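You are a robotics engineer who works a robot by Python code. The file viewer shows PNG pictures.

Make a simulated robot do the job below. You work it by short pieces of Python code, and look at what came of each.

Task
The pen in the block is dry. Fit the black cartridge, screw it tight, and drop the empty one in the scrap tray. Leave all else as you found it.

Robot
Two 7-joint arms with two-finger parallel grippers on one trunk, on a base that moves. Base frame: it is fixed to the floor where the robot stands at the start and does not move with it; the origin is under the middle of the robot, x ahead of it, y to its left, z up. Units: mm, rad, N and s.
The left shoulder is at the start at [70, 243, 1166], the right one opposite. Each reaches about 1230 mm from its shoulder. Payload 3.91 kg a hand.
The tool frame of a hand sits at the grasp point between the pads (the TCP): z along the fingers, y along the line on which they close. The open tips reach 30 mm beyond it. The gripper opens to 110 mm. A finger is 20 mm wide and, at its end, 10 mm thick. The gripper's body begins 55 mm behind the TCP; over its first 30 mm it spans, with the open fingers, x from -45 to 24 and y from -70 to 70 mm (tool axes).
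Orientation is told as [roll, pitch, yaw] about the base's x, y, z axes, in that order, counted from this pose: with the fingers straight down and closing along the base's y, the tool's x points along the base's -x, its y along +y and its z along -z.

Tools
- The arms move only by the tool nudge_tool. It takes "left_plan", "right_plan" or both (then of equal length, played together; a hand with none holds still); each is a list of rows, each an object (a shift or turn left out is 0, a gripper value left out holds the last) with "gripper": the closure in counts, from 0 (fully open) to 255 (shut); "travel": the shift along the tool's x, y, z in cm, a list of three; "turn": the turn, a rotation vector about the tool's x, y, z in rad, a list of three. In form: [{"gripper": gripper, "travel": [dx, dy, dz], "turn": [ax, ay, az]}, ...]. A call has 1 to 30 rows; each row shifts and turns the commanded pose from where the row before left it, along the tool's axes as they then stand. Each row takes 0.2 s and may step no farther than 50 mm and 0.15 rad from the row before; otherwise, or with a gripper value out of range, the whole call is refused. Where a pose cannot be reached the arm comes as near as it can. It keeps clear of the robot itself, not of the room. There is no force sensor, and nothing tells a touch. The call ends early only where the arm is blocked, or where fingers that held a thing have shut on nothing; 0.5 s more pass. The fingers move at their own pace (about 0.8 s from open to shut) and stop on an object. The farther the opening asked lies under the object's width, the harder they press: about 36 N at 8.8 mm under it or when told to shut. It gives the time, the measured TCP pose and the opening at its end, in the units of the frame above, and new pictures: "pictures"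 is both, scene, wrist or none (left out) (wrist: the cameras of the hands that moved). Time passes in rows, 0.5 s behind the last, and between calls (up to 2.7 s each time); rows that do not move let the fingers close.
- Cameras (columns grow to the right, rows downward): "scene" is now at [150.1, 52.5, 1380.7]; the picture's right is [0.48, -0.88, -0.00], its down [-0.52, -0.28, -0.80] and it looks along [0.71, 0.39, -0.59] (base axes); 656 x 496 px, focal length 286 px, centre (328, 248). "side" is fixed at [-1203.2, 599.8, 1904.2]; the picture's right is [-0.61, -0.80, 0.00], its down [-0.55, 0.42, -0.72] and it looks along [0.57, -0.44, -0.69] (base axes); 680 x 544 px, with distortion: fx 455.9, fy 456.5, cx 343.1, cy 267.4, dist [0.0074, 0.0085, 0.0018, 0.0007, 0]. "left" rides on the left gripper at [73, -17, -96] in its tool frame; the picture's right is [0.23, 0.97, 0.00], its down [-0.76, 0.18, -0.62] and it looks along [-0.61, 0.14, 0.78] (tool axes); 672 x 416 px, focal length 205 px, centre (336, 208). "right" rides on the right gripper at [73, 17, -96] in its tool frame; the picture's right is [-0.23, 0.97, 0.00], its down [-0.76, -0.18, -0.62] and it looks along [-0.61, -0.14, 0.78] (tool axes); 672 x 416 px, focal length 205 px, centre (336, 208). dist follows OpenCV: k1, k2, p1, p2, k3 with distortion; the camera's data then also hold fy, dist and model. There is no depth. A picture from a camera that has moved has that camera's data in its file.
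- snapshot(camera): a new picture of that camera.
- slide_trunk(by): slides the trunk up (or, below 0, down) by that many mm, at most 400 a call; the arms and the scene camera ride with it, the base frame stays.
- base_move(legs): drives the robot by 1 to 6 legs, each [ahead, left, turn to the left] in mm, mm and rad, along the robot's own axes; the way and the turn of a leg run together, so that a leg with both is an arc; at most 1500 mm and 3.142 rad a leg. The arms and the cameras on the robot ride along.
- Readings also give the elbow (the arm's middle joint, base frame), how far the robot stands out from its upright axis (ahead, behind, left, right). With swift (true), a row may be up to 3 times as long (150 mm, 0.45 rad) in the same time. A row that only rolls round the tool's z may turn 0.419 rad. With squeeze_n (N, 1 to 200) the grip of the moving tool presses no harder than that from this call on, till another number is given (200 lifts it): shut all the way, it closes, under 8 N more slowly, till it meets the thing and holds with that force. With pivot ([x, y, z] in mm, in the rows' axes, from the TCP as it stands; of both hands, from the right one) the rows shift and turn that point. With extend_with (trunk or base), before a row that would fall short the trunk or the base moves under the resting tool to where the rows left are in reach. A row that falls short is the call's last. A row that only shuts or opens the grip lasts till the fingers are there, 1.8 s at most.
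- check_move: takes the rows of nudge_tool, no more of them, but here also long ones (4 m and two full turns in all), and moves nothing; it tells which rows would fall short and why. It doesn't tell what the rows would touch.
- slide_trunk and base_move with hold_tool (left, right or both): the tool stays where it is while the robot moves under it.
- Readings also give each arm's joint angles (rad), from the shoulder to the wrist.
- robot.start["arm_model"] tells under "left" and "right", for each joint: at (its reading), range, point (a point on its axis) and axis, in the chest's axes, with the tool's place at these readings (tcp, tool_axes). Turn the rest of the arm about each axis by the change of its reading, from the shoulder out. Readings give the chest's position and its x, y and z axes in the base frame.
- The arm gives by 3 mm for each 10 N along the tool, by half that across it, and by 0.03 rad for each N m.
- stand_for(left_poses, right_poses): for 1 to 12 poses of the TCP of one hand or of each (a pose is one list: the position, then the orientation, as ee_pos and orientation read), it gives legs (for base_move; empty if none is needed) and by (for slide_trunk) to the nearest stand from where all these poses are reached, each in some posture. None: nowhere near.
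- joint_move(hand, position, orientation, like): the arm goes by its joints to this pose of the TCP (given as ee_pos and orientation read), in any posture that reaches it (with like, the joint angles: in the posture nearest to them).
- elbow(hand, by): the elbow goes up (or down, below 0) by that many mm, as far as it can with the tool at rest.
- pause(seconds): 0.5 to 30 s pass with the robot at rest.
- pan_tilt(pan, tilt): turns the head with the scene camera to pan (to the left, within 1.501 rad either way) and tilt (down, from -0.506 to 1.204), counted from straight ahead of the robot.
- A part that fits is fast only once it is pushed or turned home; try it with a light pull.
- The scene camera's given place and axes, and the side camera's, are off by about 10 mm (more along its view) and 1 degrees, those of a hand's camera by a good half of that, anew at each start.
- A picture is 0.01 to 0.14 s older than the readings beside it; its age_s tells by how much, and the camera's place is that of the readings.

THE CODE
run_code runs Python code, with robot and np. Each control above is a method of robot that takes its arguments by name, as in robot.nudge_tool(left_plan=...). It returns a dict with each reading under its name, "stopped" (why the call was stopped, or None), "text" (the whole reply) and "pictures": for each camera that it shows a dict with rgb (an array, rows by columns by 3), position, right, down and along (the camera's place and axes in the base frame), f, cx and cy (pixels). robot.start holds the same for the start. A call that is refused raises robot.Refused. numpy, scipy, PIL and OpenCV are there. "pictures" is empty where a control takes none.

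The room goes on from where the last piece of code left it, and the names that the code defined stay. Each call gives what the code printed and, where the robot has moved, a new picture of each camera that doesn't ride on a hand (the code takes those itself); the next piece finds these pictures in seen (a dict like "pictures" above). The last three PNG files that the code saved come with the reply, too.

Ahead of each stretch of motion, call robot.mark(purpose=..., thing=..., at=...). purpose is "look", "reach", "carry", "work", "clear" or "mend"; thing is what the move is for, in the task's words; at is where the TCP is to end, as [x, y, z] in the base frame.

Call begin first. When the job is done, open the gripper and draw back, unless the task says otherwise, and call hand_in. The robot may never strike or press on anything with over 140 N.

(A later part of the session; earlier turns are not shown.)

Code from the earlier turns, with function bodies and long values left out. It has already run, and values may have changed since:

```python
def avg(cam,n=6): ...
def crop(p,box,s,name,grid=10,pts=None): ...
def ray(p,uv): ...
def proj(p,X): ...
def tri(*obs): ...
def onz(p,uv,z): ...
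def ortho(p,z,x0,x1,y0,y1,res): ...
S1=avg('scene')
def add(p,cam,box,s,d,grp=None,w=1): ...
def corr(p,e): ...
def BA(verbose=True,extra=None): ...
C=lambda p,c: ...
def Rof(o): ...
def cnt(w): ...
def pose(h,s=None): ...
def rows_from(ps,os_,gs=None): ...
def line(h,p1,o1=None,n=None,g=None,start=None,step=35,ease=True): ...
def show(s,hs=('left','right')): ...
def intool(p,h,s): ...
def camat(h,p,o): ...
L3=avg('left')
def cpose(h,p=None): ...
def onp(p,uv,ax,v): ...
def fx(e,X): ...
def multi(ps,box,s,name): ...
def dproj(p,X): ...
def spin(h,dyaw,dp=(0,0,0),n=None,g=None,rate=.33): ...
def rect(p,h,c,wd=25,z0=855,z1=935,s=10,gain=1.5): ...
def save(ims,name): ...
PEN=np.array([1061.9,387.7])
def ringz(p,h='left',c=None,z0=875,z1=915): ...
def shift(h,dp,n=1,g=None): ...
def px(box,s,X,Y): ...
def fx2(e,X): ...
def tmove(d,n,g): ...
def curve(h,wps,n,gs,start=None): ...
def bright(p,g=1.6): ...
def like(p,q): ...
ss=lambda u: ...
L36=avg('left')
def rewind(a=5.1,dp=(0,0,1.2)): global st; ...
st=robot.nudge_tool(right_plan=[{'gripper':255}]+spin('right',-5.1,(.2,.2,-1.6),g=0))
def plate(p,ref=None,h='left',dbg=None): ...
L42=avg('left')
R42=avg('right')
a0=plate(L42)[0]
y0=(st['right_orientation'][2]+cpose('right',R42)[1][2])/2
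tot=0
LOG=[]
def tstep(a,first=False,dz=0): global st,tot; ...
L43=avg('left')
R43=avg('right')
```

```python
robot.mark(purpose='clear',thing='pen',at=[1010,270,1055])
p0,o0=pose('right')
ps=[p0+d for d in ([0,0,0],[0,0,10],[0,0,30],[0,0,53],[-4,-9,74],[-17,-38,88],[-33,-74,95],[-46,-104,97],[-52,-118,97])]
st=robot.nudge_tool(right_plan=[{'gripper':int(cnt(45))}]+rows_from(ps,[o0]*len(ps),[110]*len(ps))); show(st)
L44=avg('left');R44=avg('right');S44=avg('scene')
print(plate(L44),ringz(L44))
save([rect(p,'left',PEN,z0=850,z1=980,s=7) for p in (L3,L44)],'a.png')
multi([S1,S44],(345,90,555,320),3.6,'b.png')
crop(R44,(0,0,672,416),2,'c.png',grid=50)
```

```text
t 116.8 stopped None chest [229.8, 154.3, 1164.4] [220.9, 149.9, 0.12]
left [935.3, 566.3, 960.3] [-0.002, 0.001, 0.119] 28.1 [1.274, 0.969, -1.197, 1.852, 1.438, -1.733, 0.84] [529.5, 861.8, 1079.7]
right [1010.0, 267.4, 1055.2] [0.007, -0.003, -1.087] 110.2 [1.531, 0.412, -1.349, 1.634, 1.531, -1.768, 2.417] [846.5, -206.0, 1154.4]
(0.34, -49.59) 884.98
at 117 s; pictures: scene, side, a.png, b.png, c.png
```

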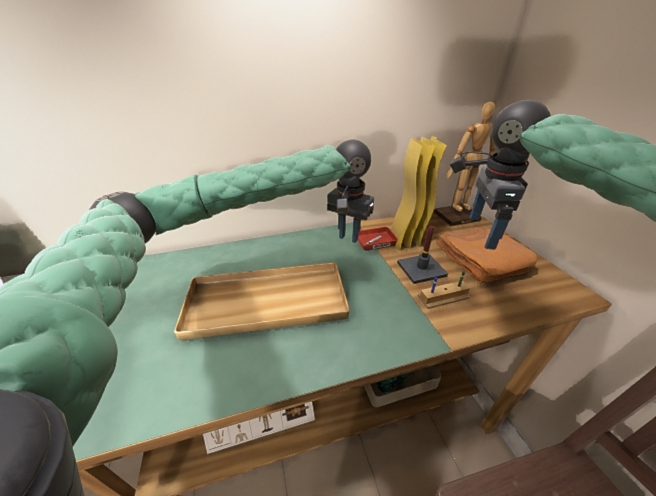

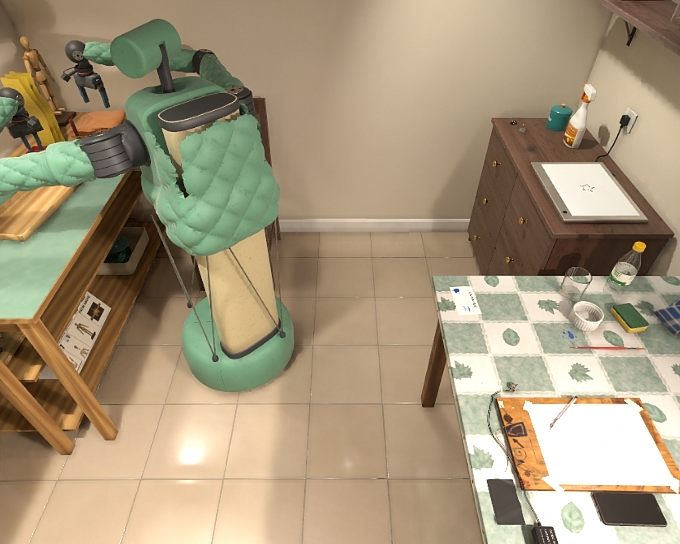

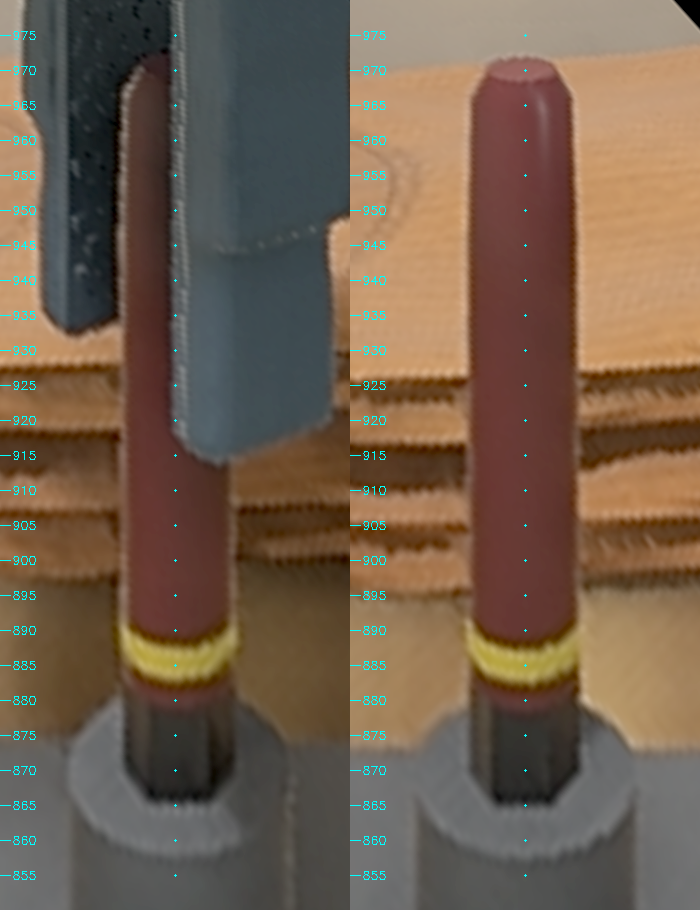

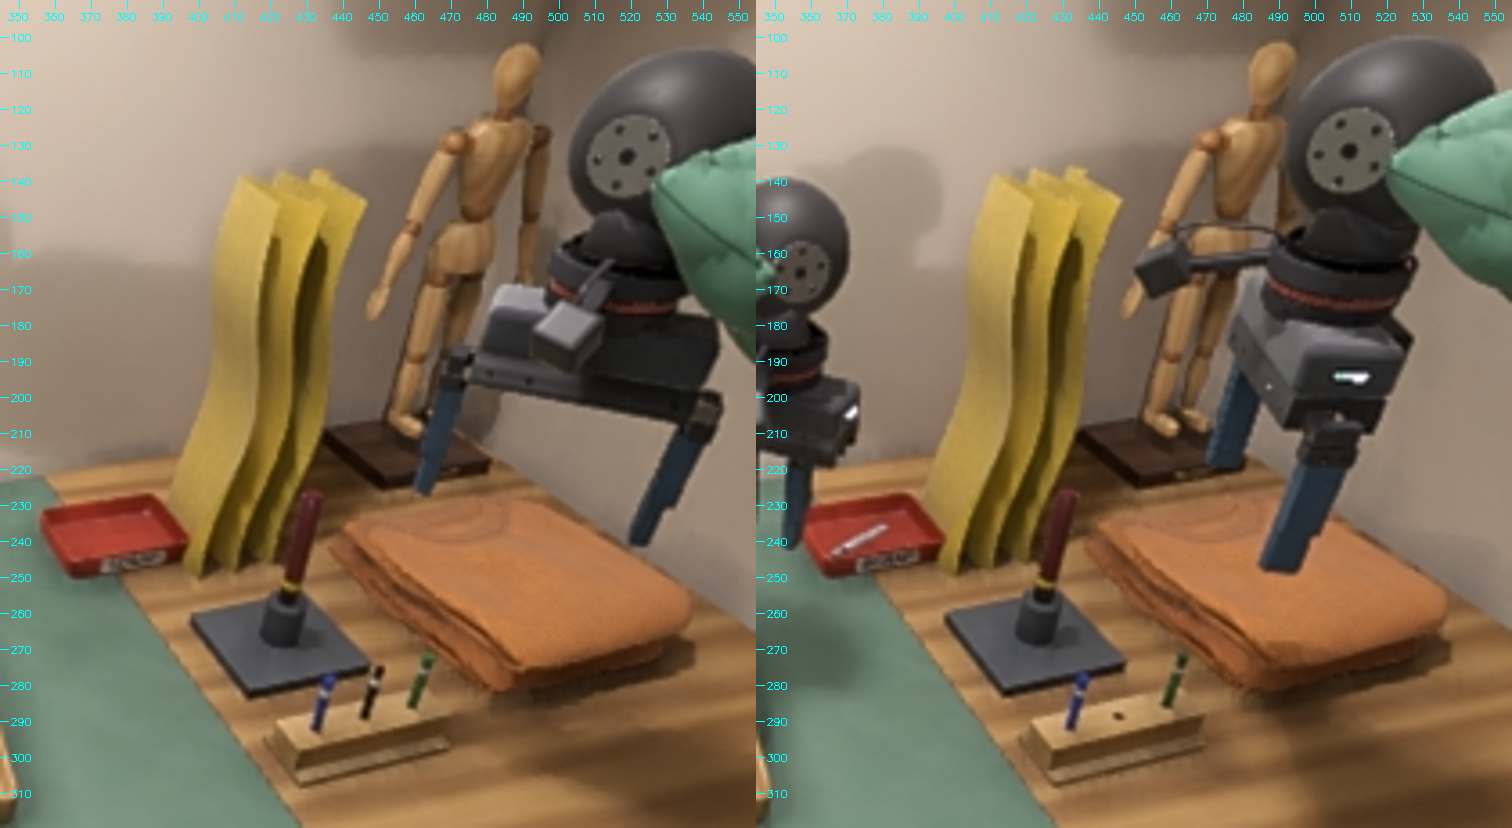

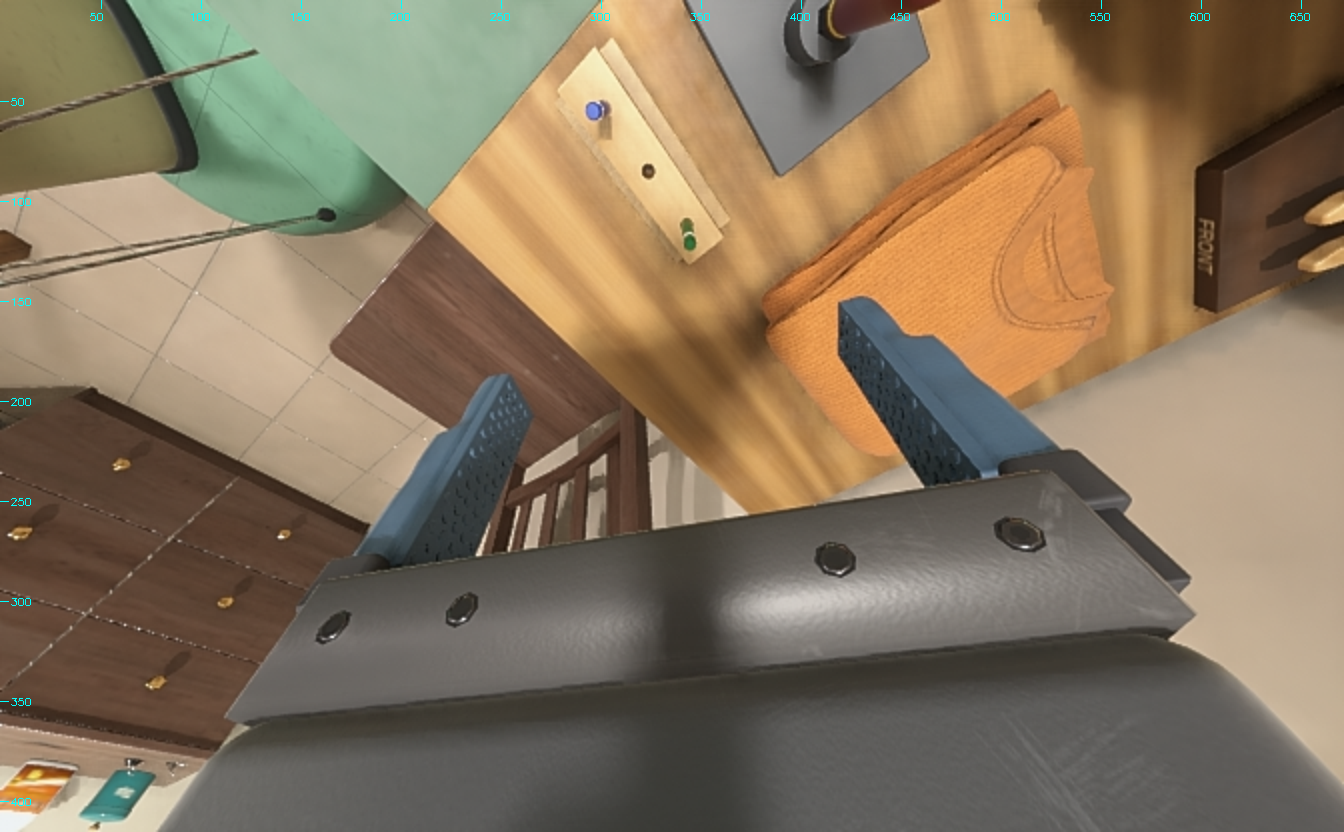

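Request:
hand_in()

```text
Handed in.
```

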